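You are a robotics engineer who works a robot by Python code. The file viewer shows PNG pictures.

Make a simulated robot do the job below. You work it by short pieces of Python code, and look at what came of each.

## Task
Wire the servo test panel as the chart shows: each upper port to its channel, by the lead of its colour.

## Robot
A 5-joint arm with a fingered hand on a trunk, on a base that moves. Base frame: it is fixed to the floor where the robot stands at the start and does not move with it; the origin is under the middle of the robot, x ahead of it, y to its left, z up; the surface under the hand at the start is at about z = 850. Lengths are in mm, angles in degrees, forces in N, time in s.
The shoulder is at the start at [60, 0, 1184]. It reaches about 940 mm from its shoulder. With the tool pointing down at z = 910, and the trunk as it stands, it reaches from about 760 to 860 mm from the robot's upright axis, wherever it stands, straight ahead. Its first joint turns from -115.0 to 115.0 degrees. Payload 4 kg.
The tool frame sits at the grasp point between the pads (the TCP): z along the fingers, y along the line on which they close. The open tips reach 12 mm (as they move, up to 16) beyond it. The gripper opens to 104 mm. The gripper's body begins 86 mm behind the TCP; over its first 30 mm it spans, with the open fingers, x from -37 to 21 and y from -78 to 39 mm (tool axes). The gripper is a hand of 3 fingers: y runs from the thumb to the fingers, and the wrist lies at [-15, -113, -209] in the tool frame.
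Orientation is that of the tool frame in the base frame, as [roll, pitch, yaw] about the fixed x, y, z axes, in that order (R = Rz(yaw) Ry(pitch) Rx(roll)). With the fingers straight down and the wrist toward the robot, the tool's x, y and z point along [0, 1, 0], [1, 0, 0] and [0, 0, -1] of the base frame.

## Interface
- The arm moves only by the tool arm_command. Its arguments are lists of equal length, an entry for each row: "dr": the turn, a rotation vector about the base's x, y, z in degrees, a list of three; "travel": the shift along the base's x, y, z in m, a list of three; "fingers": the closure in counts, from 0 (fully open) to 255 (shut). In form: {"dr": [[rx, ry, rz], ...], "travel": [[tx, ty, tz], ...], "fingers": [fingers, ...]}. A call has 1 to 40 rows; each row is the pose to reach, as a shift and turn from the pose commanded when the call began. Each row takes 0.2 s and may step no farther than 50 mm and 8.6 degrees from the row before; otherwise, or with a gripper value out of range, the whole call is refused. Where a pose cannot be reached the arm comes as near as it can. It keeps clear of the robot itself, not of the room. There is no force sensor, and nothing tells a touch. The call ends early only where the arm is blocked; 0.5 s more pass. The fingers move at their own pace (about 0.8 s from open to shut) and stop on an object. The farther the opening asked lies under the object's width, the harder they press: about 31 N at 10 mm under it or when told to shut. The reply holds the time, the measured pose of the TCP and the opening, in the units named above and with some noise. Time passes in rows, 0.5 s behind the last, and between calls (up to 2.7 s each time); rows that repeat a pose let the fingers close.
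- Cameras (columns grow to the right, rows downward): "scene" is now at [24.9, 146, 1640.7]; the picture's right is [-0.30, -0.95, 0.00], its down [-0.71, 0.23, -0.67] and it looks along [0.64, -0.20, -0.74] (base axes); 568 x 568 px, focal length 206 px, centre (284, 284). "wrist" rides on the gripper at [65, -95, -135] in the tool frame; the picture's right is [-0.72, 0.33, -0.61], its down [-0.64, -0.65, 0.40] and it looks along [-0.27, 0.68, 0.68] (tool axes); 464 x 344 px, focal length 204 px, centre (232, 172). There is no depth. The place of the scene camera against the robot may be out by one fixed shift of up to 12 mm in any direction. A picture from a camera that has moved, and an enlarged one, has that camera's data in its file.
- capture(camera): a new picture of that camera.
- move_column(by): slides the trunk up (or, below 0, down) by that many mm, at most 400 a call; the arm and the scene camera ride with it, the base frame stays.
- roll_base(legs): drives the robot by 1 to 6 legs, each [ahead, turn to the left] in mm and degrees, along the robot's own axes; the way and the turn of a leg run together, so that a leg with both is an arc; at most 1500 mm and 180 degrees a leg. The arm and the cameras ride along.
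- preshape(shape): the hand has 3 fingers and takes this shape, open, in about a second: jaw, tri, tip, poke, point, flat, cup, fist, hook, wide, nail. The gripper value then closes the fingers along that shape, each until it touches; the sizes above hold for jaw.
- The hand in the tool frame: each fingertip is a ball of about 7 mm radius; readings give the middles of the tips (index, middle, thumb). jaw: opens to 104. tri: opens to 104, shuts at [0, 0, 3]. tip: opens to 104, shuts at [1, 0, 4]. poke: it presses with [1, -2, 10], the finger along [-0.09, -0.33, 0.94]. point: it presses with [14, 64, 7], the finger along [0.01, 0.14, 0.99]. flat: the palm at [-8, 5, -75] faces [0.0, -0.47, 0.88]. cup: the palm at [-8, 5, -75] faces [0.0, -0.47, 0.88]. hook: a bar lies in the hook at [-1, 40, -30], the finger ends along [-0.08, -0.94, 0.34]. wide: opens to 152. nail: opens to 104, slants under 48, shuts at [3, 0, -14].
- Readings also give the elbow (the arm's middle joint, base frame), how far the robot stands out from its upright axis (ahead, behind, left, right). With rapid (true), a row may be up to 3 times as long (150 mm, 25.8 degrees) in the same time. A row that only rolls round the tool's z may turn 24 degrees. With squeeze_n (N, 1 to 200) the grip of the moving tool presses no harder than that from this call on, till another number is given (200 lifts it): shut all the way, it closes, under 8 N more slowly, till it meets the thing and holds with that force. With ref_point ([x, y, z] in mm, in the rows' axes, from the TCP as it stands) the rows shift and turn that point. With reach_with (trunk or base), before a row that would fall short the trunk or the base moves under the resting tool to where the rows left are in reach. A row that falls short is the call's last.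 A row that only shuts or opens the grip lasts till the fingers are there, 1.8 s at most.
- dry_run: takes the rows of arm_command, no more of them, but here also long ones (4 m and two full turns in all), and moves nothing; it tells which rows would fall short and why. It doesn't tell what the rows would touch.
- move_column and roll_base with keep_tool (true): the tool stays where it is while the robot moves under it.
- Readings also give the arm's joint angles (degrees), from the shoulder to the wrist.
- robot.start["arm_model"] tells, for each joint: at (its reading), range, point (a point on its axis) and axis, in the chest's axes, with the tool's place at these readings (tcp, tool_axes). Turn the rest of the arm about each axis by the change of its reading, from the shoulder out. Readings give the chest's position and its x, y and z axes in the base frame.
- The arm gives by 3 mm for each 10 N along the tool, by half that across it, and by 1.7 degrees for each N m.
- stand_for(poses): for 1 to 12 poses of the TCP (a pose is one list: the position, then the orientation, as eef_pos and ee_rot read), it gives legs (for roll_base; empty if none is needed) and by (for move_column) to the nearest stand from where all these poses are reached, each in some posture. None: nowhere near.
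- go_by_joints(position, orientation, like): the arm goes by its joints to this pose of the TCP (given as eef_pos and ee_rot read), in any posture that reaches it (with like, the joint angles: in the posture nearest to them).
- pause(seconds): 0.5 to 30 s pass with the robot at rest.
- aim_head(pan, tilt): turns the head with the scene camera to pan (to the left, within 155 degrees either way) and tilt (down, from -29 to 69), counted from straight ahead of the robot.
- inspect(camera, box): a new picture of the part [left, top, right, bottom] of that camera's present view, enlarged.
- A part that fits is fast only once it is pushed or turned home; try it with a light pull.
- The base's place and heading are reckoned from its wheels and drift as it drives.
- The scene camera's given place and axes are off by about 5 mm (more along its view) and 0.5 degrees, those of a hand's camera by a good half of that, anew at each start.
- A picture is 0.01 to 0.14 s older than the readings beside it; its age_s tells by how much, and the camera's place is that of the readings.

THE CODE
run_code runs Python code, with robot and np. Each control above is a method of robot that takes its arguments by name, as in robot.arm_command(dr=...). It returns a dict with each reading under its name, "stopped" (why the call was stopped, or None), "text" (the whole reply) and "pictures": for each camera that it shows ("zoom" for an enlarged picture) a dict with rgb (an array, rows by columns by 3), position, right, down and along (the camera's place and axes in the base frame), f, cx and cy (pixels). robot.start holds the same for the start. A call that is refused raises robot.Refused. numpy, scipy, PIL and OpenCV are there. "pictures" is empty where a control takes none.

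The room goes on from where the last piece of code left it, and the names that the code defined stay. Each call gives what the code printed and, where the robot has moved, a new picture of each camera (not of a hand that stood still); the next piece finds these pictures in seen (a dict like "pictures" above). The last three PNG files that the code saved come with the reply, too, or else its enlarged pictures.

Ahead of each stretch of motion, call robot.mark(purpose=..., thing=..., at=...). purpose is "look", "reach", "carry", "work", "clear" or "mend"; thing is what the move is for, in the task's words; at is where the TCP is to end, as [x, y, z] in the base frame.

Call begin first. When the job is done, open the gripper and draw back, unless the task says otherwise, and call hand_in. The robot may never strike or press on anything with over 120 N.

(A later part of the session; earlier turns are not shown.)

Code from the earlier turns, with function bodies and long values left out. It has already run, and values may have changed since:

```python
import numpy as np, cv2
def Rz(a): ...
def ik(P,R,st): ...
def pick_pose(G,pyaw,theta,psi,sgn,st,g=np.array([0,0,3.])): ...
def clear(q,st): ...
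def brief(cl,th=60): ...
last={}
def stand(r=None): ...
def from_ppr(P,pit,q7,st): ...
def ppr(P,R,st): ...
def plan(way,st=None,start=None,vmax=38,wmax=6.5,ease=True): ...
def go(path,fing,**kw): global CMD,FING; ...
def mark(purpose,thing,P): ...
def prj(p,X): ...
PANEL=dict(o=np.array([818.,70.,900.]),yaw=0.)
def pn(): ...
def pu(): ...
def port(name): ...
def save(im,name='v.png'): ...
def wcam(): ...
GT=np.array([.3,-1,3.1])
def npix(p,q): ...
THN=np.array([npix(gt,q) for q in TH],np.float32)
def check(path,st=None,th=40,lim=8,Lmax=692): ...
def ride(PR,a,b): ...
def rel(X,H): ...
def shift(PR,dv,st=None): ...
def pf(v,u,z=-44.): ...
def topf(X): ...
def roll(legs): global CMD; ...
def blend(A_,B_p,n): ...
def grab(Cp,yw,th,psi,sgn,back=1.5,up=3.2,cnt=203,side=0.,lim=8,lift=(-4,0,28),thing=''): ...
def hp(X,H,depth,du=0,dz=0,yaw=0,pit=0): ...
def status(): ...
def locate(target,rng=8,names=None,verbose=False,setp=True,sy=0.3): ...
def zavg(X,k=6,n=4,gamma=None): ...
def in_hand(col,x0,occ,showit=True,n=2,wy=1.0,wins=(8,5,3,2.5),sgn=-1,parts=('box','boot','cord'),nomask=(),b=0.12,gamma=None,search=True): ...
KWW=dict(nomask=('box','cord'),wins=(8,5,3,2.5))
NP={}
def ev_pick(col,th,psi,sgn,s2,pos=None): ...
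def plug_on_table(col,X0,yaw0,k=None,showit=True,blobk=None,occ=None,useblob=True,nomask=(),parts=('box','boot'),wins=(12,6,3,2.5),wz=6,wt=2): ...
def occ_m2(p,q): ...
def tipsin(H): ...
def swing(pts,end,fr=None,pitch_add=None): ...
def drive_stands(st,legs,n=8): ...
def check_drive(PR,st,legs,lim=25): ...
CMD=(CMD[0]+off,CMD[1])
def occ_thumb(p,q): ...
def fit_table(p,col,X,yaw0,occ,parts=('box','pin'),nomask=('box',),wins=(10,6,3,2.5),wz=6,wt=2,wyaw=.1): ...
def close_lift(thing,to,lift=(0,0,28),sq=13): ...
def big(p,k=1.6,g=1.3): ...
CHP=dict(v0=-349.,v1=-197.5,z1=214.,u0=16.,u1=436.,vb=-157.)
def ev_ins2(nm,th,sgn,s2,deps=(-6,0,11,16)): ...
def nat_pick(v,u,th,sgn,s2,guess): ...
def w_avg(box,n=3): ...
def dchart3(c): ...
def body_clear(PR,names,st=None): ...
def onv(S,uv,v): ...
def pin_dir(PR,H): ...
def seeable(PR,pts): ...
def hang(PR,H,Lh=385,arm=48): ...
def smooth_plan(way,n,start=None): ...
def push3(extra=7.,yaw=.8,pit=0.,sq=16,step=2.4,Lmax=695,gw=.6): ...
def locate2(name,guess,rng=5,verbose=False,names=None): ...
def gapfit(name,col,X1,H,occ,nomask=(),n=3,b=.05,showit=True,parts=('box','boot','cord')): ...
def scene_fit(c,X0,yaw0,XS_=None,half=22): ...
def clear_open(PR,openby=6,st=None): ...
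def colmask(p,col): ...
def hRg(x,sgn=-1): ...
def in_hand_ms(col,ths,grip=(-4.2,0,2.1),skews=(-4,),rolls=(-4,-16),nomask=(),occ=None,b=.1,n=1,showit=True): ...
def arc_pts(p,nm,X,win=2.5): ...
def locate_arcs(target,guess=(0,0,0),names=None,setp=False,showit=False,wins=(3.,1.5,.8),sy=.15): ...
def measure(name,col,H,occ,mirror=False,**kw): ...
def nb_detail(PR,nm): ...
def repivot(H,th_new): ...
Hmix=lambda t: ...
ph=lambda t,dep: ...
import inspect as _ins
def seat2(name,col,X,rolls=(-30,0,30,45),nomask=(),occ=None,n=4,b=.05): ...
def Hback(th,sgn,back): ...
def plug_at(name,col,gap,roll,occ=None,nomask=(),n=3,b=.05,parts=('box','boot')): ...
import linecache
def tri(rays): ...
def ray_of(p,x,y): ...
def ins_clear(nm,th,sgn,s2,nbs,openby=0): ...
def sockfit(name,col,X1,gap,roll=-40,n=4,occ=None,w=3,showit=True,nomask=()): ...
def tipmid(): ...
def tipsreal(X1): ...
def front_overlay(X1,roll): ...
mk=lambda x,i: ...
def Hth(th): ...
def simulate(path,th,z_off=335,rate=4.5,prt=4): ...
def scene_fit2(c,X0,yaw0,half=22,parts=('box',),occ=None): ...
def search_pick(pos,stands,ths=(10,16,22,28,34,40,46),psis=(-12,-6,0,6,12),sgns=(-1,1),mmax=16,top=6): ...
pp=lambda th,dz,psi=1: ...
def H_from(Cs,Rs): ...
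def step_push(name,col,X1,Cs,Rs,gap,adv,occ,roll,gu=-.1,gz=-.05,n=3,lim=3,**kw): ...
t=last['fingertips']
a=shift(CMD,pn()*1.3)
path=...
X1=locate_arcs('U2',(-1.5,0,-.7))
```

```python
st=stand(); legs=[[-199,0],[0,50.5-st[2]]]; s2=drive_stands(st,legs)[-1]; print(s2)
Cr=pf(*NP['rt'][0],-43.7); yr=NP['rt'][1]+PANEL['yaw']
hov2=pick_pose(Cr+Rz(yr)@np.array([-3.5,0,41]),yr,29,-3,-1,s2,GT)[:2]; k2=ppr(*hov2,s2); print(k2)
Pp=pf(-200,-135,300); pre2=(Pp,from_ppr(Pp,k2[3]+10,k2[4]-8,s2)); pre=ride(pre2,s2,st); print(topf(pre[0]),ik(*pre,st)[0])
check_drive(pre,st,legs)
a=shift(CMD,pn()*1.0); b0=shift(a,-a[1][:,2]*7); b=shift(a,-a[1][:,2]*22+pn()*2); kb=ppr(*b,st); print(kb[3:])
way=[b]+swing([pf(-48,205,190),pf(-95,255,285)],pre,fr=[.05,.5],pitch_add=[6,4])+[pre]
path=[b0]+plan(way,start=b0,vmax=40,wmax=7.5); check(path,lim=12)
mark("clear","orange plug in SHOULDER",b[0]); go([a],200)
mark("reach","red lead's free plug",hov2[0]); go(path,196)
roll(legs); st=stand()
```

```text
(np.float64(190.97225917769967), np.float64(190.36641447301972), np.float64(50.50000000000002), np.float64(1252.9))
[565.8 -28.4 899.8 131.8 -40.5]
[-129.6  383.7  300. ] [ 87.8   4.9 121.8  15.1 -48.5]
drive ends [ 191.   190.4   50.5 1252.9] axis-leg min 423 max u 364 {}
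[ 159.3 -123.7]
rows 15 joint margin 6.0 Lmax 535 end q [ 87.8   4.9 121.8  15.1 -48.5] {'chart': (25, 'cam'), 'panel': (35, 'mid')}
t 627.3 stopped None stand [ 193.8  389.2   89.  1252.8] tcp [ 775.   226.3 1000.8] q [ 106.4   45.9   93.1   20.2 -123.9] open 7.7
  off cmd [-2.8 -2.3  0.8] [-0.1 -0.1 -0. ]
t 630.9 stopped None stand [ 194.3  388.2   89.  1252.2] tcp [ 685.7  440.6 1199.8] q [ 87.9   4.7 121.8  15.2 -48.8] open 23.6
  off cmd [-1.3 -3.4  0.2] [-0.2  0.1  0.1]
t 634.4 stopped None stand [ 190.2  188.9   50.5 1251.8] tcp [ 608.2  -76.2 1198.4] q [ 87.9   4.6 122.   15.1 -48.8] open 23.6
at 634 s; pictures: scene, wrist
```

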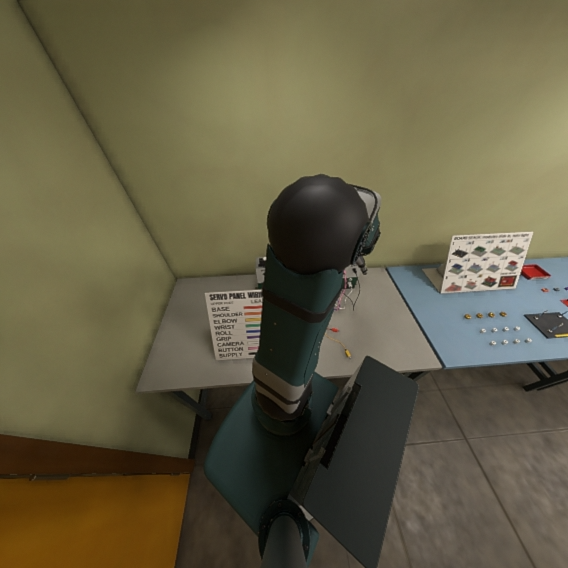

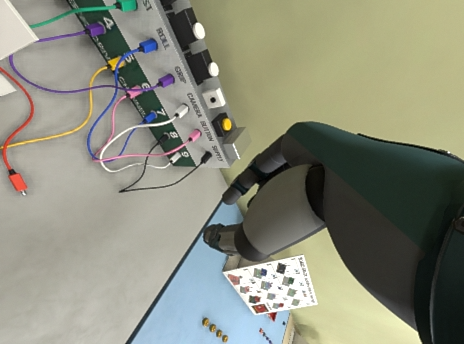

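```python
try:
    X=locate_arcs('U7',(-2,2,0),wins=(5,3,1.5,.8),setp=False)
except Exception as e: print('arcs',e)
Cr2,yr2=plug_on_table('r',Cr,yr,occ=occ_thumb)
W=wcam(); print('chart corner px',prj(W,pf(CHP['v1'],CHP['u0'],CHP['z1'])),prj(W,pf(-158,18.5,-50)))
save(big(w_avg([0,0,116,86],2),1.5,1.0),'a.png')
hov2=pick_pose(Cr2+Rz(yr2)@np.array([-3.5,0,41]),yr2,29,-3,-1,st,GT); print('mis',hov2[2]); hov2=hov2[:2]
way=swing([pf(-226,-140,150),topf_inv(hov2[0]) if False else hov2[0]+np.array([4,-18,55.])],hov2,fr=[.6,.95])+[hov2]
path=plan(way,vmax=34,wmax=7); check(path,lim=0); print([clear(ik(*PR,st)[0],st)['chart'] for PR in path])
```

```text
arcs U7 {'L4': 73, 'L5': 45, 'L6': 48, 'L7': 83, 'L8': 79, 'L9': 88, 'U4': 19, 'U5': 39, 'U6': 67, 'U7': 68, 'U8': 61, 'U9': 90} [811.17, -49.18, 1000.69, 0.18, -0.17, -0.78] moved [0.53, 2.12, 1.08] sd [0.07, 0.04, 0.07] inl 618/760
plug r [565.37, -25.26, 250.27, 0.31, 0.03, -0.24] 170 170 0.09 panel frame [-245.6  -86.9  -43.7]
chart corner px [38.8 41. ] [15.9 92. ]
mis 15.492920156819345
rows 12 joint margin 7.4 Lmax 394 end q [ 86.   50.2 137.6 -56.  -40.5] {'chart': (25, 'palm')}
[(159, 'finger'), (143, 'knuckle'), (127, 'palm'), (112, 'palm'), (101, 'cam'), (89, 'cam'), (78, 'cam'), (65, 'palm'), (50, 'palm'), (38, 'palm'), (29, 'palm'), (25, 'palm')]
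at 634 s; pictures: plug.png, a.png
```

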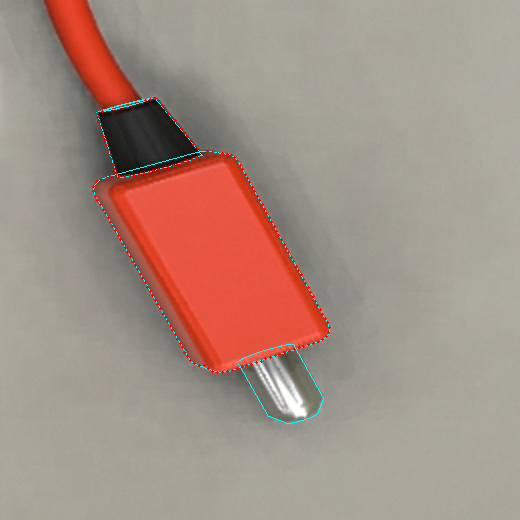

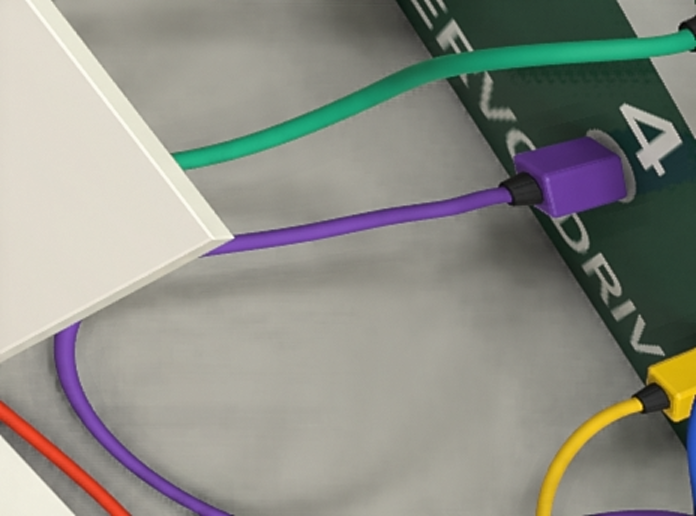

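```python
print(KWW)
def seats(items,guess,**kw):
    ims=[]
    for nm,col,roll in items:
        try:
            X=locate_arcs(nm,guess,wins=(2,1.5,.8))
            im,x=seat2(nm,col,X,rolls=roll,nomask=('boot',) if col in 'vkw' else (),n=3); ims.append(im)
        except Exception as e: print(nm,'fail',e)
    while len(ims)%4: ims.append(np.zeros_like(ims[0]))
    save(np.vstack([np.hstack(ims[i:i+4]) for i in range(0,len(ims),4)]),'v.png')
import io,contextlib
buf=io.StringIO()
with contextlib.redirect_stdout(buf):
    seats([('U5','b',(38,)),('U6','v',(42,)),('U7','w',(-30,0,30)),('U8','p',(-30,0,30)),('U9','k',(-30,0,30)),('L4','v',(-30,0,30)),('L5','y',(-30,0,30)),('L6','p',(-30,0,30)),('L7','b',(-30,0,30)),('L8','k',(-30,0,30)),('L9','w',(-30,0,30))],(.5,2.1,1.1))
print('\n'.join(l for l in buf.getvalue().split('\n') if not l.startswith('arcs')))
```

```text
{'nomask': ('box', 'cord'), 'wins': (8, 5, 3, 2.5)}
seat U5 b gap 0.01 [0.0, -0.0, -0.4, -0.5, 39.4] 154 153 0.11
seat U6 v gap 0.13 [0.2, -0.0, -2.1, 0.2, 42.3] 138 132 0.2
seat U7 w gap 0.11 [-0.2, 0.1, 1.8, 0.4, 36.8] 77 75 0.21
seat U8 p gap 0.02 [0.1, -0.0, -2.6, 1.7, 36.6] 111 111 0.12
seat U9 k gap -3.52 [0.0, -0.0, 7.0, -8.9, 24.9] 91 73 0.12
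seat L4 v gap 0.31 [-0.1, 0.0, 0.6, 0.0, 46.5] 161 144 0.32
seat L5 y gap 0.92 [-0.1, 0.0, 0.2, -2.2, 61.4] 116 115 0.19
seat L6 p gap 1.00 [-0.0, 0.0, -0.7, -0.5, -29.5] 101 100 0.11
seat L7 b gap 0.67 [-0.1, 0.0, 2.1, 0.5, -1.2] 109 107 0.13
seat L8 k gap 1.12 [0.0, -0.0, 0.5, 5.1, -9.2] 40 35 0.39
seat L9 w gap 0.47 [-0.0, 0.0, -1.4, 2.2, -22.8] 54 53 0.09
at 634 s; pictures: v.png
```

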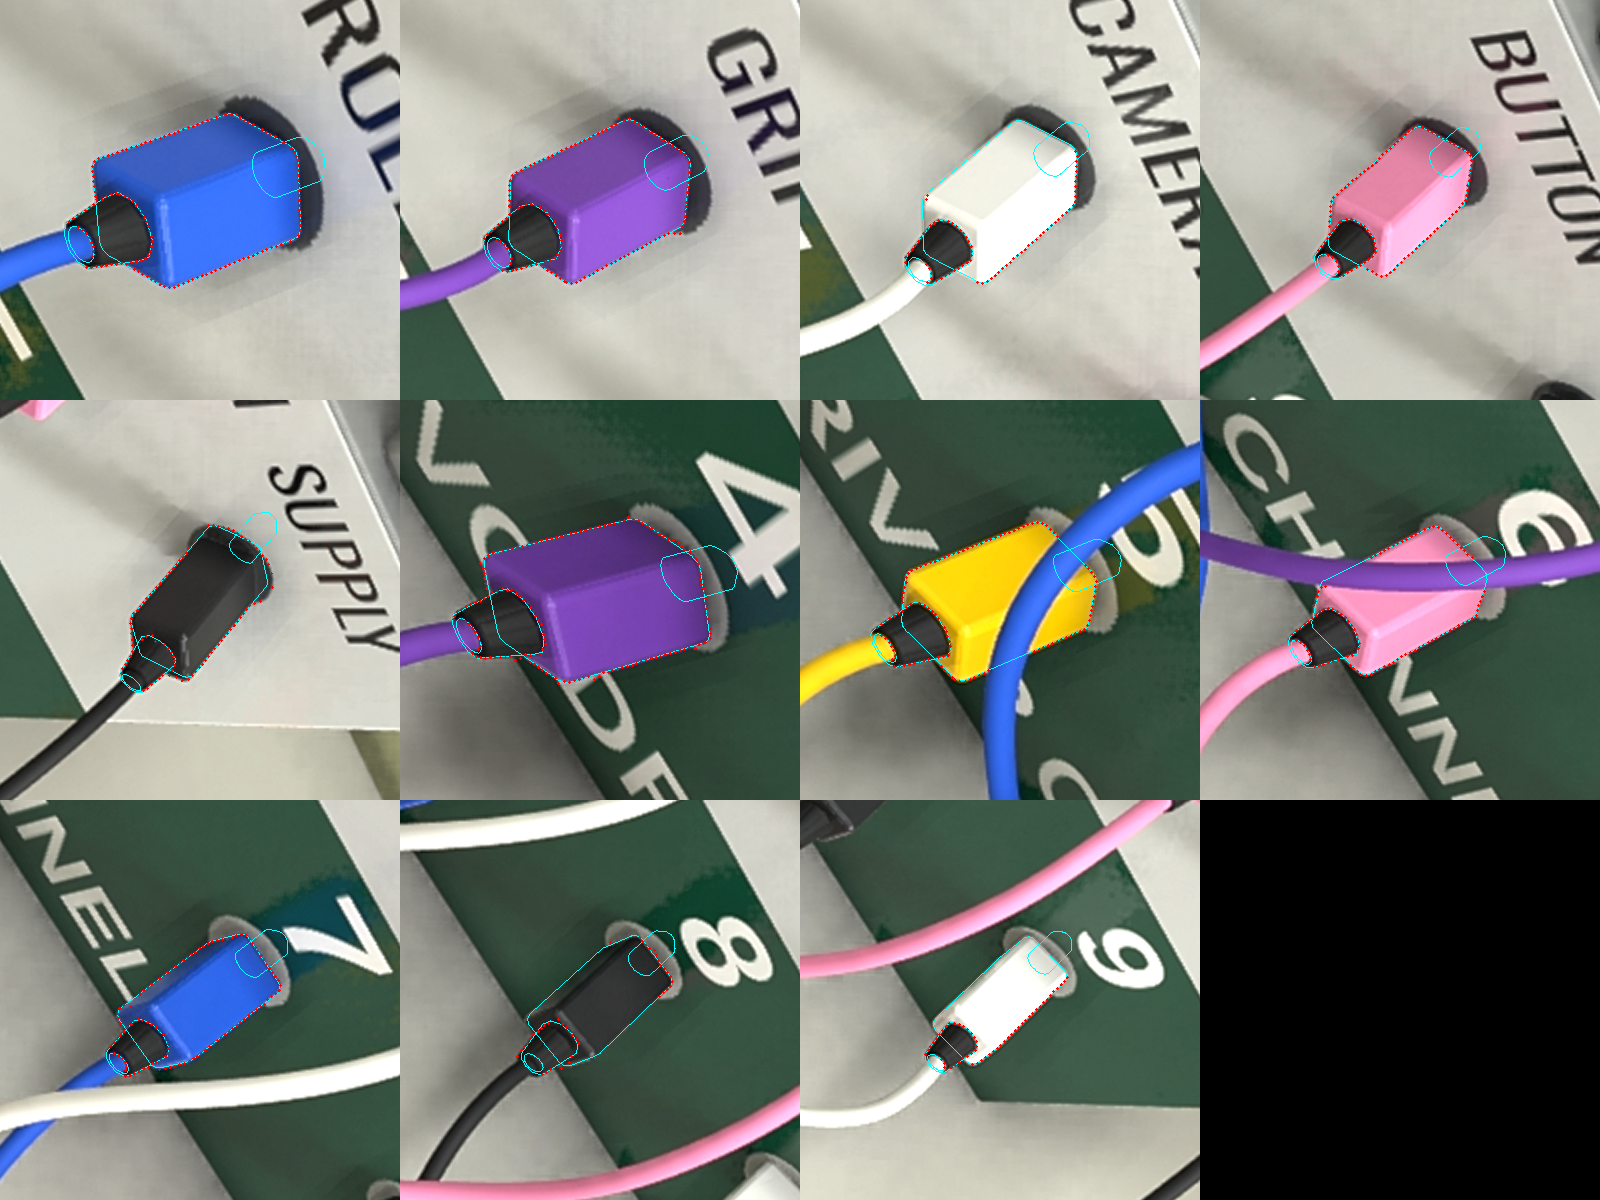

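```python
with contextlib.redirect_stdout(io.StringIO()): locate_arcs('U6',(.5,2.1,1.1),setp=True)
print(PANEL['o'])
check(path,lim=15); mark("reach","red lead's free plug",hov2[0]); go(path,196)
Cr3,yr3=plug_on_table('r',Cr2,yr2,occ=occ_thumb,wz=.5,wt=.5)
```

```text
[812.6  60.8 900.9]
rows 12 joint margin 7.4 Lmax 394 end q [ 86.   50.2 137.6 -56.  -40.5] {'chart': (26, 'palm')}
t 637.8 stopped None stand [ 190.2  188.9   50.5 1251.8] tcp [565.7 -22.7 900. ] q [ 86.3  50.1 137.8 -56.1 -40.8] open 23.6
  off cmd [-1.8 -2.   0.2] [-0.2  0.2 -0.1]
plug r [564.6, -25.64, 250.77, -1.18, 0.5, 0.41] 149 149 0.08 panel frame [-246.9  -89.4  -45.2]
at 638 s; pictures: scene, wrist, plug.png
```

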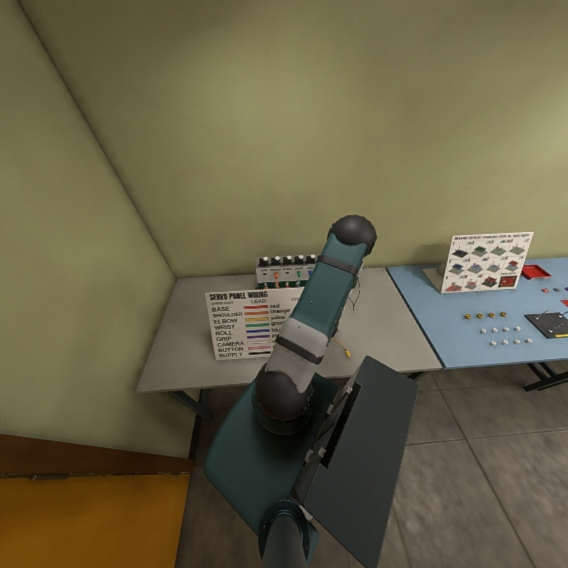

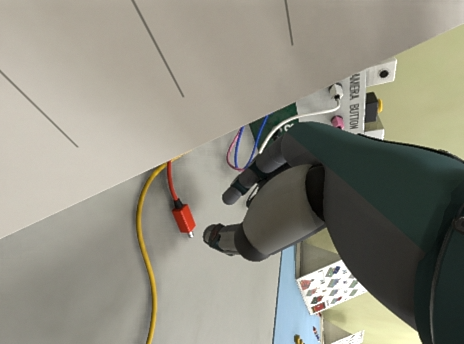

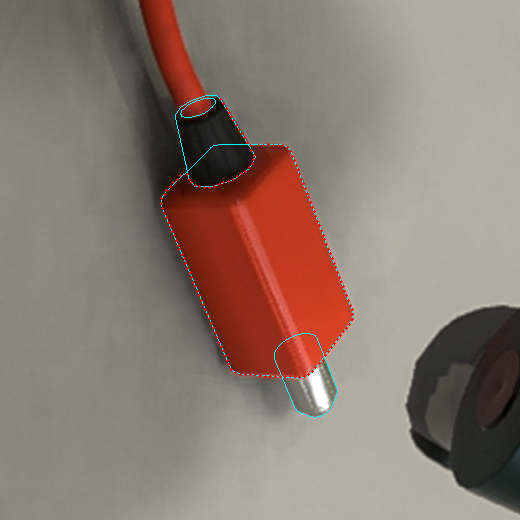

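```python
Cu=Cr3+[0,0,.4]
grab(Cu,yr3,29,-3,-1,back=5.0,up=2.0,cnt=197,lim=8,thing="red lead's free plug")
C3,y3=fit_table(zavg(Cu,6,3),'r',Cu,yr3,occ_m2,parts=('box','boot'),nomask=(),wz=.5)
R2=Rz(y3); print([(R2.T@(CMD[0]+CMD[1]@np.array(t)-C3)).round(1) for t in (last['fingertips'][0],last['fingertips'][2])])
```

```text
mis 15.1
rows 6 joint margin 9.8 Lmax 342 end q [ 85.9  58.  133.6 -59.9 -40.5] {'chart': (14, 'flange'), 'table': (13, 'finger')}
t 639.5 stopped None stand [ 190.   189.2   50.5 1251.9] tcp [566.  -22.9 862.2] q [ 86.3  57.7 134.  -59.8 -40.8] open 23.9
  off cmd [-1.2 -3.1  1.2] [-0.1  0.2 -0.2]
[[-0.2, 19.1, 4.1], [-8.5, -3.9, -47.0], [-1.6, -18.9, 3.4]]
plug r [564.51, -24.9, 250.31, -1.76, -0.11, 0.24] [{'box': 53, 'boot': 56}] 108 0.15 panel frame [-247.   -88.7  -45.8]
[array([-8.8, 19.9,  3.4]), array([  2.2, -16.5,   2.7])]
at 639 s; pictures: scene, wrist, tips.png, plug.png
```

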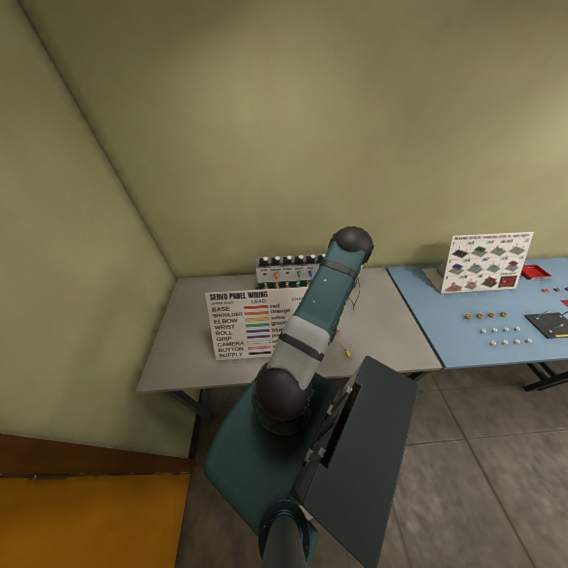

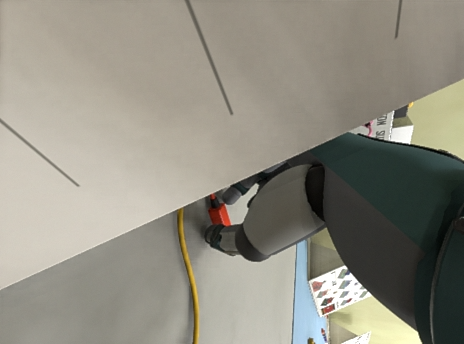

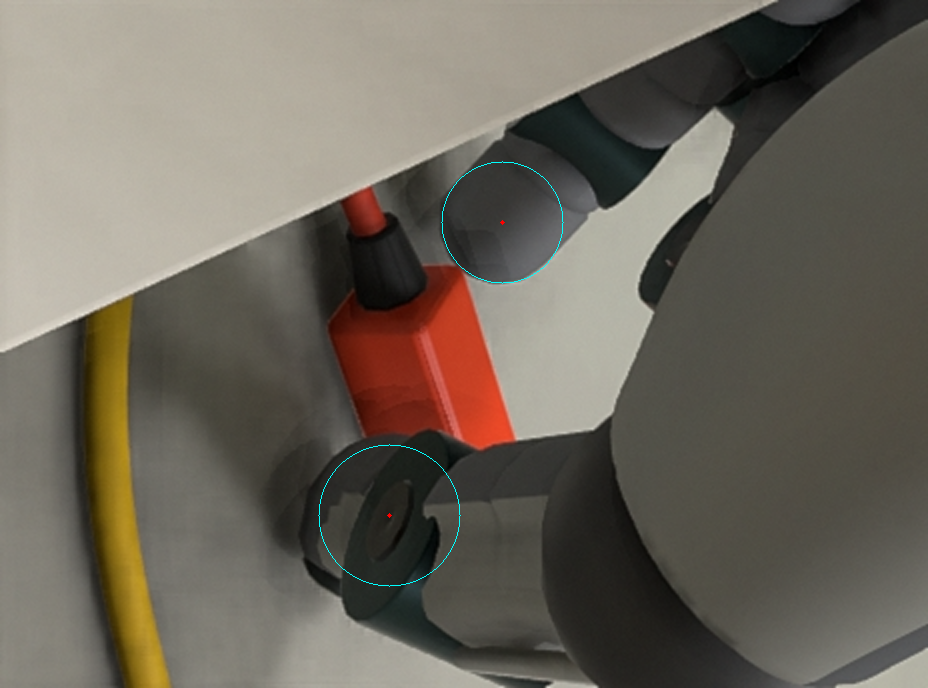

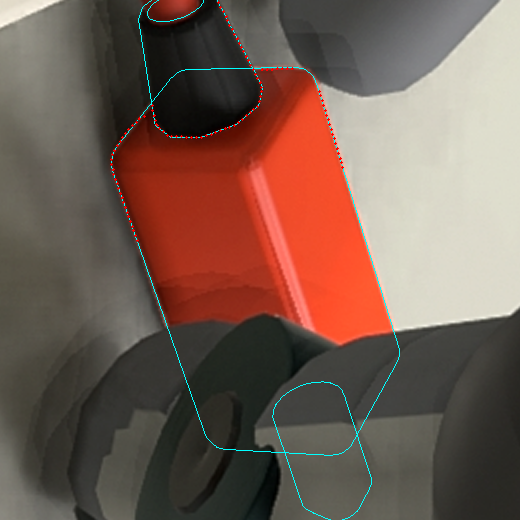

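```python
a=shift(CMD,R2@np.array([-2.2,-.8,-1.3])); check([a],lim=8); go([a],197)
close_lift("red lead's second plug to BASE",port('U1')-pn()*45,lift=(2,-12,30),sq=13)
Hr=in_hand_ms('r',(26,31),grip=(-5,0,2),skews=(-4,-10),rolls=(0,),n=3); tipsin(Hr)
```

```text
rows 1 joint margin 13.4 Lmax 342 end q [ 85.7  58.3 133.6 -60.2 -40.5] {'chart': (12, 'flange'), 'table': (12, 'finger')}
t 640.2 stopped None stand [ 189.8  189.1   50.5 1251.8] tcp [566.4 -20.3 861.5] q [ 86.   57.9 133.9 -59.8 -41.1] open 23.5
  off cmd [-0.7 -2.9  1.8] [-0.3  0.4  0.1]
t 641.3 stopped None stand [ 190.2  188.8   50.5 1251.8] tcp [566.6 -19.8 861.7] q [ 85.9  58.  133.9 -60.3 -40.9] open 6.9
  off cmd [-0.6 -2.4  2. ] [-0.3 -0.   0.1]
[0.9, 11.2, 3.7] [-1.8, -11.9, 2.3]
t 642.7 stopped None stand [ 190.3  188.8   50.5 1251.8] tcp [567.6 -31.5 888.1] q [ 87.1  52.6 135.6 -56.5 -40.9] open 7.2
  off cmd [-1.6 -2.1 -1.6] [-0.5  0.   0. ]
[1.5, 9.9, 3.9] [-2.6, -12.8, 3.0]
hand(ms) [-4.3, -1.2, 9.2, 29.7, -3.2, -3.0] 85 81 0.17
tips in plug frame [array([-8.3, 10.5,  2.3]), array([ -3.9, -12.1,   3.9])]
at 643 s; pictures: scene, wrist, hand.png
```

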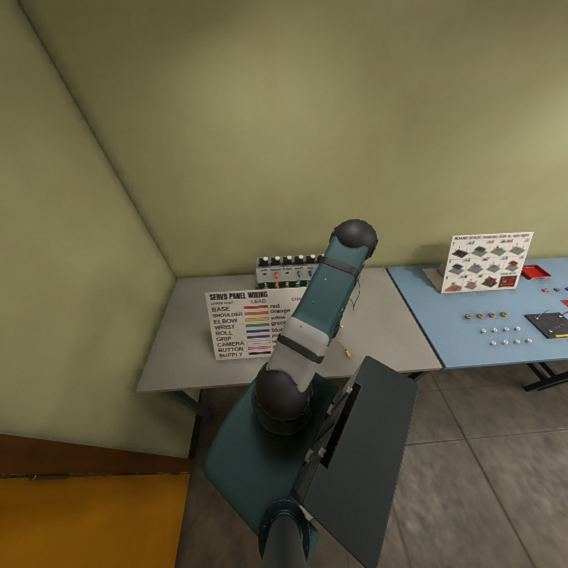

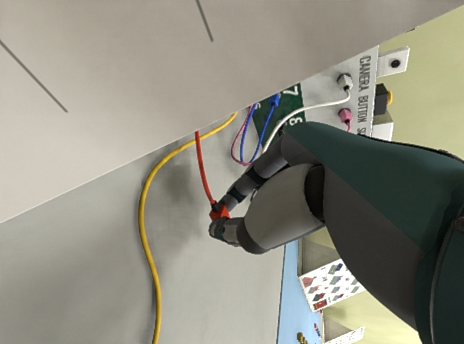

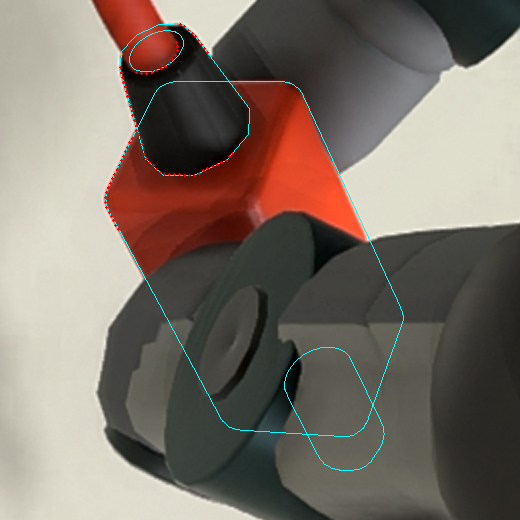

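```python
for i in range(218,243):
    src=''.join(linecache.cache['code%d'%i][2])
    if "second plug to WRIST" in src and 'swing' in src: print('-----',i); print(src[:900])
Hr=in_hand('r',Hr['x'],occ_m2,n=2,b=.1,showit=False)
X=port('U1'); end=hp(X,Hr,-14,dz=6); ke=ppr(*end,st); print(topf(end[0]),ke[3:],ppr(*CMD,st)[3:])
way=swing([pf(-232,-112,60),pf(-185,-100,150),pf(-110,-30,200),pf(-66,90,205),pf(-52,200,175)],end,fr=[.02,.18,.5,.8,.97],pitch_add=[0,6,10,9,8])+[end]
path=plan(way,vmax=32,wmax=7); check(path,lim=0)
for p_ in path[::2]: q=ik(*p_,st)[0]; print(topf(p_[0]).round(0),pin_dir(p_,Hr),round(np.linalg.norm(p_[0]-(p_[1]@Hr['d'])*30-port('L3')+pn()*34)),brief(clear(q,st),45),body_clear(p_,['U2'])['U2'][0])
```

```text
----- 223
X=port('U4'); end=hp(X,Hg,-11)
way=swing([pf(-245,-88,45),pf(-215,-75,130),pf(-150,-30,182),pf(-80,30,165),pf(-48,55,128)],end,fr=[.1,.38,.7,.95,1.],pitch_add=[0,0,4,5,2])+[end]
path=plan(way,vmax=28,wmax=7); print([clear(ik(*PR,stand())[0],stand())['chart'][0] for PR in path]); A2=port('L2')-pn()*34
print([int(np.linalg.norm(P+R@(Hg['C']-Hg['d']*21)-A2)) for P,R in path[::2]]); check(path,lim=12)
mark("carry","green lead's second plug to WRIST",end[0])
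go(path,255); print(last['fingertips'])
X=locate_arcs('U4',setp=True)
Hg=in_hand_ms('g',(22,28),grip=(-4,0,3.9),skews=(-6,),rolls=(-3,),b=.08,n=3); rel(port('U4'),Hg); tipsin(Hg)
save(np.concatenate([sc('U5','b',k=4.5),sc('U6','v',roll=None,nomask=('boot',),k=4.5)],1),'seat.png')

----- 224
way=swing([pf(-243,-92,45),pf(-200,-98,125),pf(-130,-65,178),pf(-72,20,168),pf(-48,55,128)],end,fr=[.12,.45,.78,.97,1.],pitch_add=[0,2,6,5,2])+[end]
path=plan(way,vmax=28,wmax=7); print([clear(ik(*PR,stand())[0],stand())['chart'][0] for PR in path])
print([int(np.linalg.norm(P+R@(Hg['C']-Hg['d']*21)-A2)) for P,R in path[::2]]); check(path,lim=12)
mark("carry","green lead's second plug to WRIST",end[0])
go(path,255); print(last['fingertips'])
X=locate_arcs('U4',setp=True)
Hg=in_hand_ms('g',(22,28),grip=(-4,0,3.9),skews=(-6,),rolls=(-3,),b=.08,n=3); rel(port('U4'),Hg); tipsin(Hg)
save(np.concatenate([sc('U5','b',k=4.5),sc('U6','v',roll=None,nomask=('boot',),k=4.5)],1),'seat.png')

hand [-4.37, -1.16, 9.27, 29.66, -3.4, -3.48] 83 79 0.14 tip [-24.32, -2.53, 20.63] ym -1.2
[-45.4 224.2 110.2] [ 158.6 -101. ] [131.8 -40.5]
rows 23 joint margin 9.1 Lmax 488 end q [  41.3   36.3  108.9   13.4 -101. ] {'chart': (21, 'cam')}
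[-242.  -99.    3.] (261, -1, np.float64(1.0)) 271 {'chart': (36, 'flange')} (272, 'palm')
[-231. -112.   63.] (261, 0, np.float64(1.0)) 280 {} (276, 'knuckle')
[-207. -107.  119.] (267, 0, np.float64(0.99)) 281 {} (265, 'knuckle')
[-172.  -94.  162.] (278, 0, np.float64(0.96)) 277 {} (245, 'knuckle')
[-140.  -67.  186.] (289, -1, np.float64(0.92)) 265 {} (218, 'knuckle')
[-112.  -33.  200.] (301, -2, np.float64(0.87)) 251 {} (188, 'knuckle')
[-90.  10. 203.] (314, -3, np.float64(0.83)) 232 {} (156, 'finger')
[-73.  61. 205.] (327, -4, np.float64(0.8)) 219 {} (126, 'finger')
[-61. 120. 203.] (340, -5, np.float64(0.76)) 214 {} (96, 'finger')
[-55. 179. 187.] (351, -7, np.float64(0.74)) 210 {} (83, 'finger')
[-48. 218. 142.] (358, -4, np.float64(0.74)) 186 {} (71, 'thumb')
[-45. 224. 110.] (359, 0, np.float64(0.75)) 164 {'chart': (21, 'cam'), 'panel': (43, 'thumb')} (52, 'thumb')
at 643 s; pictures: 3866_zoom.png, 3867_zoom.png
```

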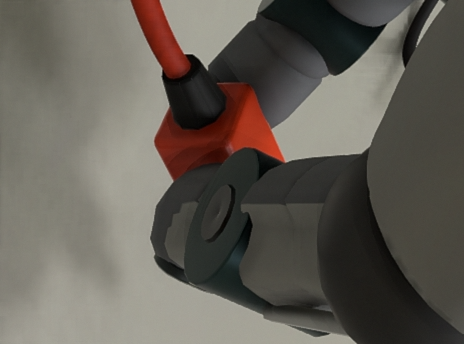

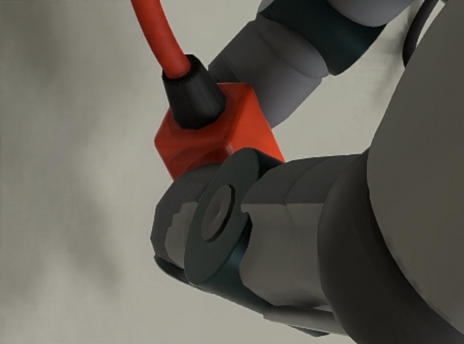

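```python
way=swing([pf(-232,-112,60),pf(-185,-100,145),pf(-112,-35,190),pf(-68,90,190),pf(-52,200,165)],end,fr=[.02,.18,.5,.8,.97],pitch_add=[0,6,10,9,8])+[end]
path=plan(way,vmax=32,wmax=7); check(path,lim=15)
mark("carry","red lead's second plug to BASE",end[0]); go(path,255); print(last['fingertips'])
X=locate('U1',rng=8,verbose=False); X=locate_arcs('U1',setp=True)
Hr=in_hand_ms('r',(24,30),grip=(-6,0,3),skews=(-4,),rolls=(-3,),b=.1,n=3); rel(port('U1'),Hr); tipsin(Hr)
```

```text
rows 23 joint margin 9.1 Lmax 487 end q [  41.3   36.3  108.9   13.4 -101. ] {'chart': (21, 'cam')}
t 647.8 stopped None stand [ 190.2  188.9   50.5 1251.8] tcp [ 766.6  281.5 1010.5] q [  41.4   35.9  109.9   12.9 -101.4] open 5.4
  off cmd [-3.2 -4.  -0.6] [-0.2 -0.   0.2]
[[1.5, 9.9, 3.9], [-8.2, -1.3, -59.0], [-3.6, -12.3, 2.8]]
locate U1 U3 [816.13, 282.2, 999.85, 0.0, -0.0, -0.69] moved [0.93, 1.41, -1.01] sd [1.05, 0.48, 0.9] res 0.0
arcs U1 {'L1': 17, 'L2': 68, 'L3': 42, 'L4': 81, 'L5': 46, 'U1': 46, 'U2': 21, 'U3': 120} [816.35, 282.31, 1000.32, 0.16, 0.0, -0.87] moved [1.14, 1.52, -0.54] sd [0.11, 0.04, 0.1] inl 371/441
hand(ms) [-3.4, -1.5, 7.7, 28.9, 1.4, -6.4] 83 72 0.26
tip rel socket [-16.77, 0.38, 6.54] dir err [4.3, -2.4]
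tips in plug frame [array([-5.9, 11.4,  2.2]), array([ -2.5, -11.2,   3.2])]
at 648 s; pictures: scene, wrist, hand.png
```

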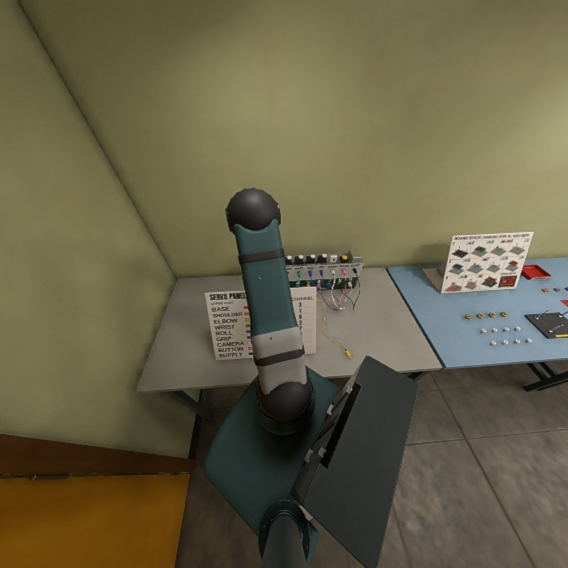

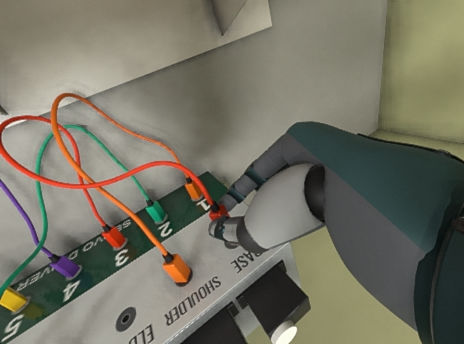

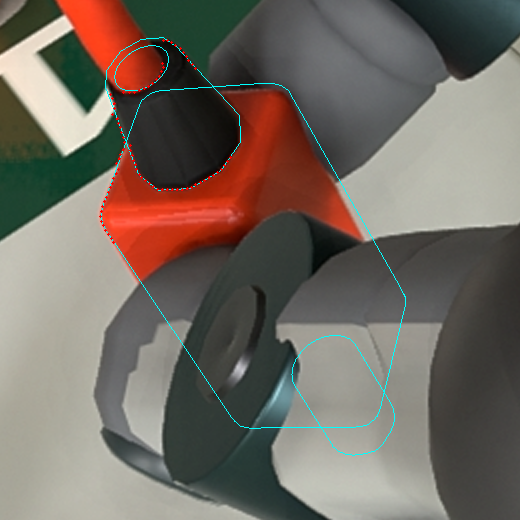

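```python
for x0 in (Hr['x'],np.array([-4.4,-1.2,9.3,29.5,-1,-3.5])):
    for nm_ in ((),('box',)):
        H_=in_hand('r',x0,occ_m2,n=4,b=.1,parts=('box','boot'),nomask=nm_,search=False,wins=(12,8,5,3,2.5),showit=False)
Hr=in_hand('r',H_['x'],occ_m2,n=6,b=.1,parts=('box','boot'),nomask=('box',),search=False,wins=(6,5,3,2.5)); tipsin(Hr); rel(port('U1'),Hr)
X2=locate_arcs('U2'); im,x2=seat2('U2','o',X2,rolls=(-52,)); save(im,'v.png')
```

```text
hand [-3.95, -0.92, 9.12, 29.34, 0.43, -6.81] 68 66 0.26 tip [-24.0, -0.75, 20.39] ym -0.9
hand [-3.9, -0.89, 9.13, 29.57, 0.64, -7.08] 69 66 0.26 tip [-23.91, -0.63, 20.48] ym -0.9
hand [-3.92, -0.9, 9.14, 29.52, 0.54, -6.88] 68 65 0.23 tip [-23.94, -0.68, 20.47] ym -0.9
hand [-3.9, -0.88, 9.14, 29.62, 0.65, -6.86] 69 66 0.24 tip [-23.89, -0.62, 20.51] ym -0.9
hand [-3.95, -0.93, 9.09, 29.31, 0.4, -6.89] 68 67 0.25 tip [-24.0, -0.77, 20.35] ym -0.9
tips in plug frame [array([-7.2, 10.6,  3.2]), array([ -3.5, -11.9,   3.9])]
tip rel socket [-15.65, -0.12, 5.54] dir err [3.2, -2.1]
arcs U2 {'L1': 17, 'L2': 68, 'L3': 40, 'L4': 82, 'L5': 49, 'U1': 48, 'U2': 21, 'U3': 120} [815.51, 227.33, 1000.18, 0.17, 0.01, -0.87] moved [-0.18, 0.01, -0.14] sd [0.1, 0.04, 0.09] inl 375/445
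seat U2 o gap 0.59 [-0.0, 0.0, 0.3, -2.6, -51.2] 270 265 0.19
at 648 s; pictures: hand.png, v.png
```

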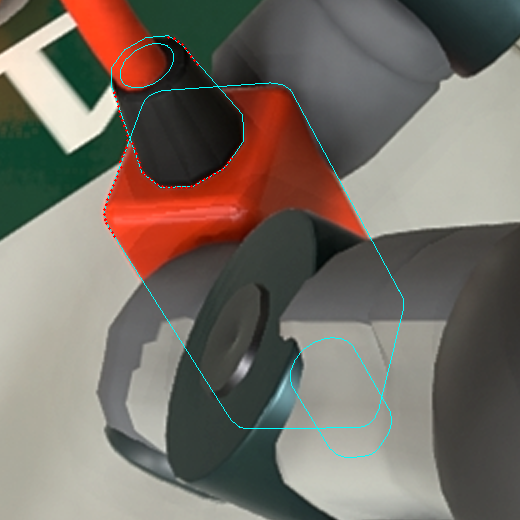

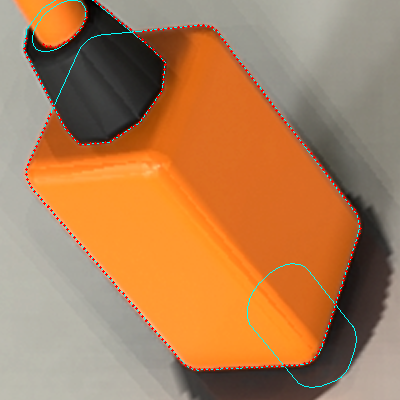

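```python
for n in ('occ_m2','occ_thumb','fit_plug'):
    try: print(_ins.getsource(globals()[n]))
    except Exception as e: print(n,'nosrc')
H_=in_hand('r',Hr['x'],occ_thumb,n=6,b=.1,parts=('box','boot'),nomask=('box',),search=False,wins=(8,5,3,2.5),wy=.5); tipsin(H_); rel(port('U1'),H_)
```

```text
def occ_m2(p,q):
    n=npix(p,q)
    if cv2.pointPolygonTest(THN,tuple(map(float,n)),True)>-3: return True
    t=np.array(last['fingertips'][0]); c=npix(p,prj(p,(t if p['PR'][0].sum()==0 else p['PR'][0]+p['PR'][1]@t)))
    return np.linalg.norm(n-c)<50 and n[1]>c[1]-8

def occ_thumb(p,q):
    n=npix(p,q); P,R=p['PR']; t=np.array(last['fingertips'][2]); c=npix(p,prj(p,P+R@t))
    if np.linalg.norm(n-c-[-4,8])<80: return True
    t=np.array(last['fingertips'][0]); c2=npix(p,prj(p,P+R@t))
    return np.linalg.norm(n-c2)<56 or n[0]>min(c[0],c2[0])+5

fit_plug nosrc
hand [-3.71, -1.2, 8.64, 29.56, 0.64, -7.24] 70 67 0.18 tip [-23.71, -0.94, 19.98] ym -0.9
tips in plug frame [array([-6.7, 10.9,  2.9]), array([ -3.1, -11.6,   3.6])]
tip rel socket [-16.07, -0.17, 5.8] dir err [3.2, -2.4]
at 648 s; pictures: hand.png
```

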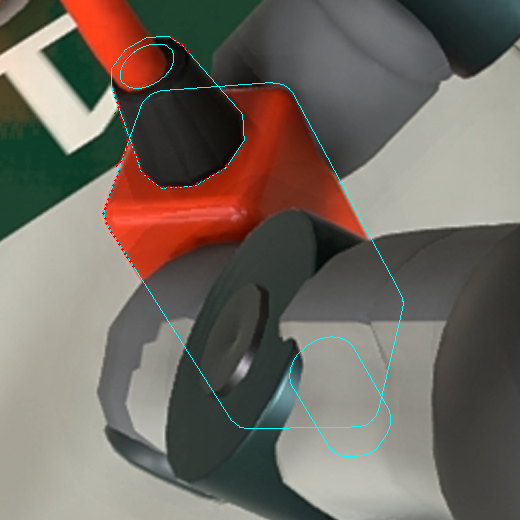

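```python
def occ_m3(p,q):
    n=npix(p,q)
    if cv2.pointPolygonTest(THN,tuple(map(float,n)),True)>-3: return True
    t=np.array(last['fingertips'][0]); c=npix(p,prj(p,(t if p['PR'][0].sum()==0 else p['PR'][0]+p['PR'][1]@t)))
    return np.linalg.norm(n-c)<22
for wy in (1,.3):
    H_=in_hand('r',Hr['x'],occ_m3,n=6,b=.1,parts=('box','boot'),search=False,wins=(8,5,3,2.5),wy=wy); tipsin(H_); rel(port('U1'),H_)
    H_=in_hand('r',Hr['x'],occ_m3,n=6,b=.1,parts=('box','boot'),nomask=('box',),search=False,wins=(8,5,3,2.5),wy=wy); tipsin(H_); rel(port('U1'),H_)
```

```text
hand [-4.36, -0.48, 10.3, 29.7, -0.5, -7.71] 103 97 0.23 tip [-24.34, -0.68, 21.69] ym -0.9
tips in plug frame [array([-8.4,  9.9,  4. ]), array([ -4.3, -12.6,   4.5])]
tip rel socket [-14.7, -0.62, 4.66] dir err [2.3, -1.8]
hand [-4.36, -0.48, 10.28, 29.68, -0.51, -7.75] 103 99 0.22 tip [-24.35, -0.69, 21.67] ym -0.9
tips in plug frame [array([-8.3,  9.9,  4. ]), array([ -4.3, -12.6,   4.5])]
tip rel socket [-14.7, -0.62, 4.68] dir err [2.3, -1.8]
hand [-4.42, -0.37, 10.43, 29.68, -0.43, -7.45] 103 98 0.21 tip [-24.41, -0.54, 21.82] ym -0.9
tips in plug frame [array([-8.5,  9.8,  4. ]), array([ -4.4, -12.7,   4.6])]
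tip rel socket [-14.58, -0.55, 4.51] dir err [2.3, -1.8]
hand [-4.44, -0.32, 10.49, 29.72, -0.4, -7.46] 103 98 0.21 tip [-24.42, -0.48, 21.89] ym -0.9
tips in plug frame [array([-8.5,  9.7,  4.1]), array([ -4.5, -12.7,   4.6])]
tip rel socket [-14.54, -0.54, 4.43] dir err [2.3, -1.9]
at 648 s; pictures: hand.png
```

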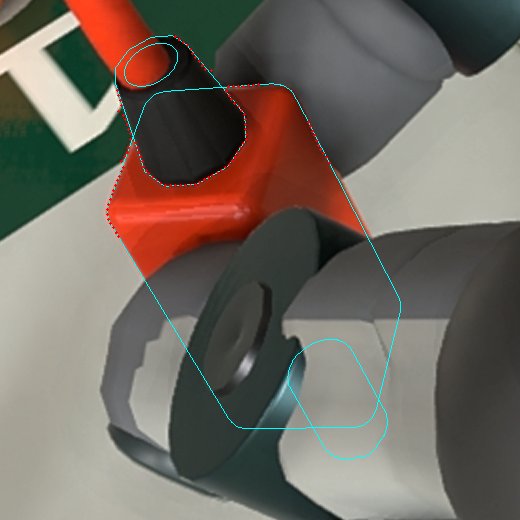

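```python
xh=np.array([-4.2,-.65,9.9,29.6,-.2,-7.4]); R_=hRg(xh[3:6]); Hr=dict(x=xh,C=xh[:3],R=R_,d=R_[:,0],tip=xh[:3]+R_[:,0]*23)
INS=dict(X=port('U1').copy(),H=Hr,name='U1',col='r',occ=occ_m3,thing="red plug into BASE",kw=dict(n=4,b=.1,parts=('box','boot')),lim=5)
X=INS['X']; path=blend(CMD,hp(X,Hr,-7,yaw=.3),2); check(path,lim=8); mark("work",INS['thing'],hp(X,Hr,10)[0]); go(path,255)
X=locate_arcs('U1',setp=True); INS['X']=X.copy()
H_=in_hand('r',xh,occ_m3,n=4,b=.1,parts=('box','boot'),search=False); rel(X,H_); rel(X,Hr)
```

```text
rows 2 joint margin 38.3 Lmax 467 end q [ 41.3  37.6 108.4  10.6 -98.6] {'chart': (14, 'cam'), 'panel': (38, 'thumb')}
t 649.0 stopped None stand [ 190.2  188.9   50.5 1251.8] tcp [ 773.6  285.8 1004. ] q [ 41.4  37.2 109.4   9.9 -98.7] open 5.3
  off cmd [-4.3 -1.3 -1.2] [-0.   0.1  0.1]
arcs U1 {'L1': 36, 'L2': 68, 'L3': 44, 'L4': 83, 'L5': 46, 'U1': 45, 'U2': 20, 'U3': 120} [816.65, 281.71, 1000.9, 0.07, -0.07, -0.72] moved [0.3, -0.6, 0.58] sd [0.11, 0.04, 0.1] inl 396/462
hand [-4.48, -0.42, 10.41, 29.21, -0.83, -7.35] 104 101 0.18 tip [-24.55, -0.75, 21.63] ym -1.2
tip rel socket [-6.82, 0.5, -0.68] dir err [0.0, 0.7]
tip rel socket [-7.31, 0.6, -0.58] dir err [0.3, 0.0]
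at 649 s; pictures: scene, wrist, hand.png
```

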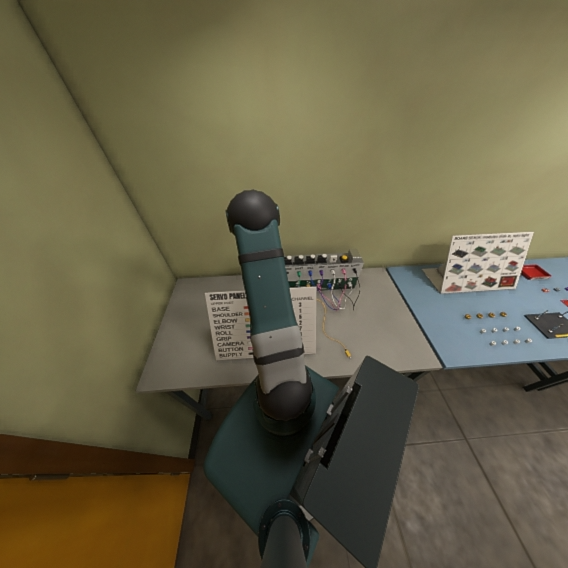

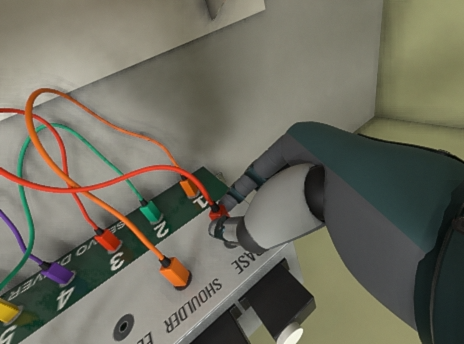

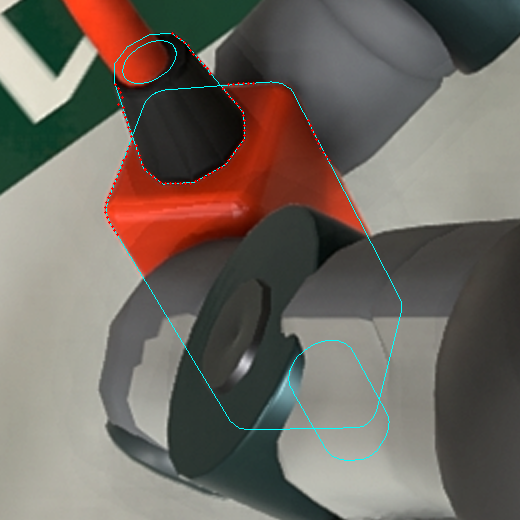

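```python
path=[hp(X,Hr,d,yaw=.3) for d in (-4.5,-2,0,2,4.2,6.5)]; check(path,lim=8); go(path,255); status()
xs,Cs,Rs=sockfit('U1','r',INS['X1'],6.5,roll=-44,occ=occ_m3)
```

```text
rows 6 joint margin 39.2 Lmax 480 end q [ 41.6  39.  105.4  12.2 -98.9] {'chart': (16, 'cam'), 'panel': (24, 'thumb'), 'servos': (32, 'thumb')}
t 650.7 stopped None stand [ 189.7  188.5   50.5 1250.4] tcp [ 786.9  284.2 1005.7] q [ 41.7  38.6 106.2  11.8 -99.1] open 5.1
  off cmd [-4.7 -2.1 -0. ] [ 0.  0. -0.]
arcs U1 {'L1': 45, 'L2': 69, 'L3': 43, 'L4': 82, 'L5': 17, 'U1': 6, 'U2': 19, 'U3': 120} [816.43, 281.86, 999.95, 0.08, -0.08, -0.72] moved [-0.22, 0.14, -0.95] sd [0.12, 0.07, 0.09] inl 331/401
hand [-2.22, -0.18, 8.65, 32.42, 1.94, -6.09] 106 106 0.11 tip [-21.63, 0.6, 20.97] ym -1.2
tip rel socket [4.34, 0.29, -0.66] dir err [0.3, -3.5]
  lag [-0.2  0.1 -1. ] tips [0.4, 9.4, 3.6] [-0.5, -12.3, 2.8]
sockfit gap 6.21 lat [0.11, 0.13] yaw 0.2 pitch(up) -3.6 roll -43.4 106 106 0.14 [[-4.0, 9.8, 3.6], [-4.4, -11.9, 2.3]]
at 651 s; pictures: scene, wrist, hand.png
```

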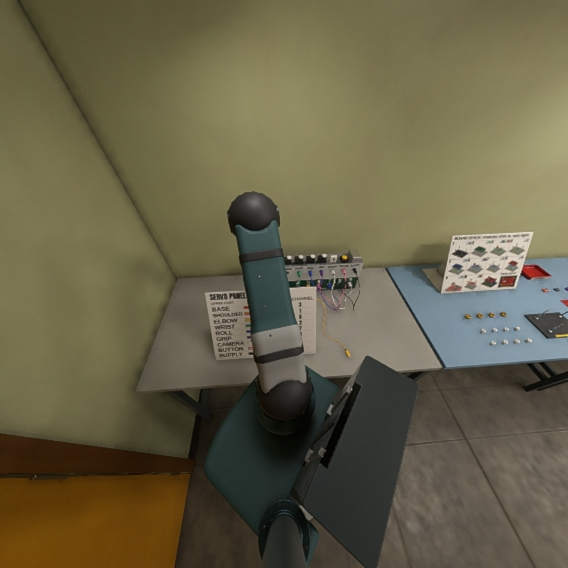

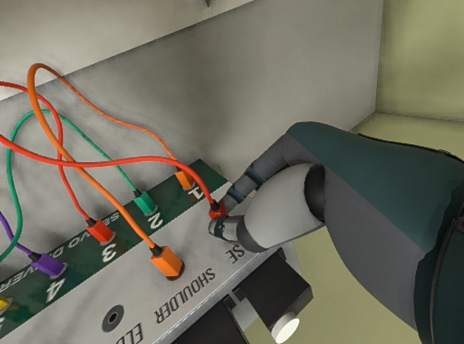

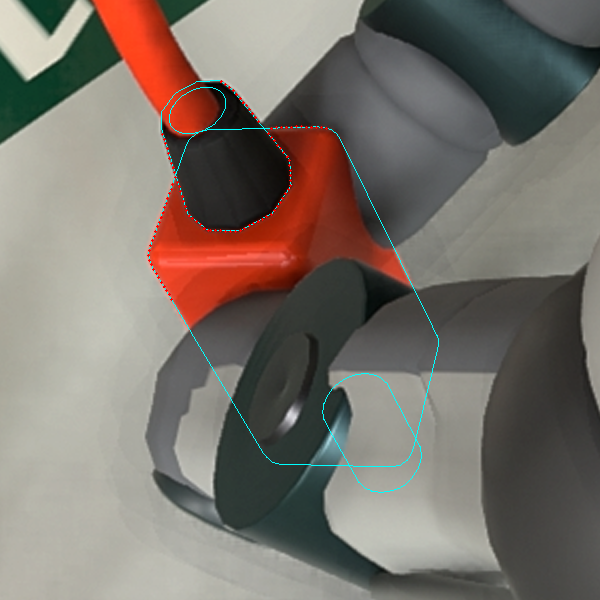

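```python
X1,xs,Cs,Rs=step_push('U1','r',INS['X1'],Cs,Rs,6.2,7.0,occ_m3,-43,gu=-.05,gz=0,n=4,lim=6,squeeze_n=14)
```

```text
rows 4 joint margin 39.0 Lmax 474 end q [ 41.7  39.1 106.8   7.  -98.8] {'chart': (14, 'cam'), 'panel': (18, 'finger'), 'servos': (26, 'finger')}
t 652.1 stopped None stand [ 189.4  188.5   50.5 1250.4] tcp [ 792.5  284.7 1004.6] q [ 41.8  38.7 108.1   6.1 -99.1] open 6.9
  off cmd [-5.8 -1.1  0.5] [-0.2 -0.1  0.2]
[[1.9, 8.7, 3.9], [-8.2, -1.3, -59.0], [-0.6, -10.6, 3.2]]
arcs U1 {'L1': 31, 'L2': 69, 'L3': 43, 'L4': 83, 'U2': 20, 'U3': 120} [818.01, 281.84, 999.96, 0.18, 0.02, -0.88] moved [1.36, 0.13, -0.94] sd [0.14, 0.08, 0.11] inl 309/366
sockfit gap 2.12 lat [0.06, 0.1] yaw 0.5 pitch(up) 0.3 roll -43.9 109 109 0.13 [[-3.7, 9.1, 2.5], [-2.7, -10.4, 1.8]]
at 652 s; pictures: scene, wrist, hand.png
```

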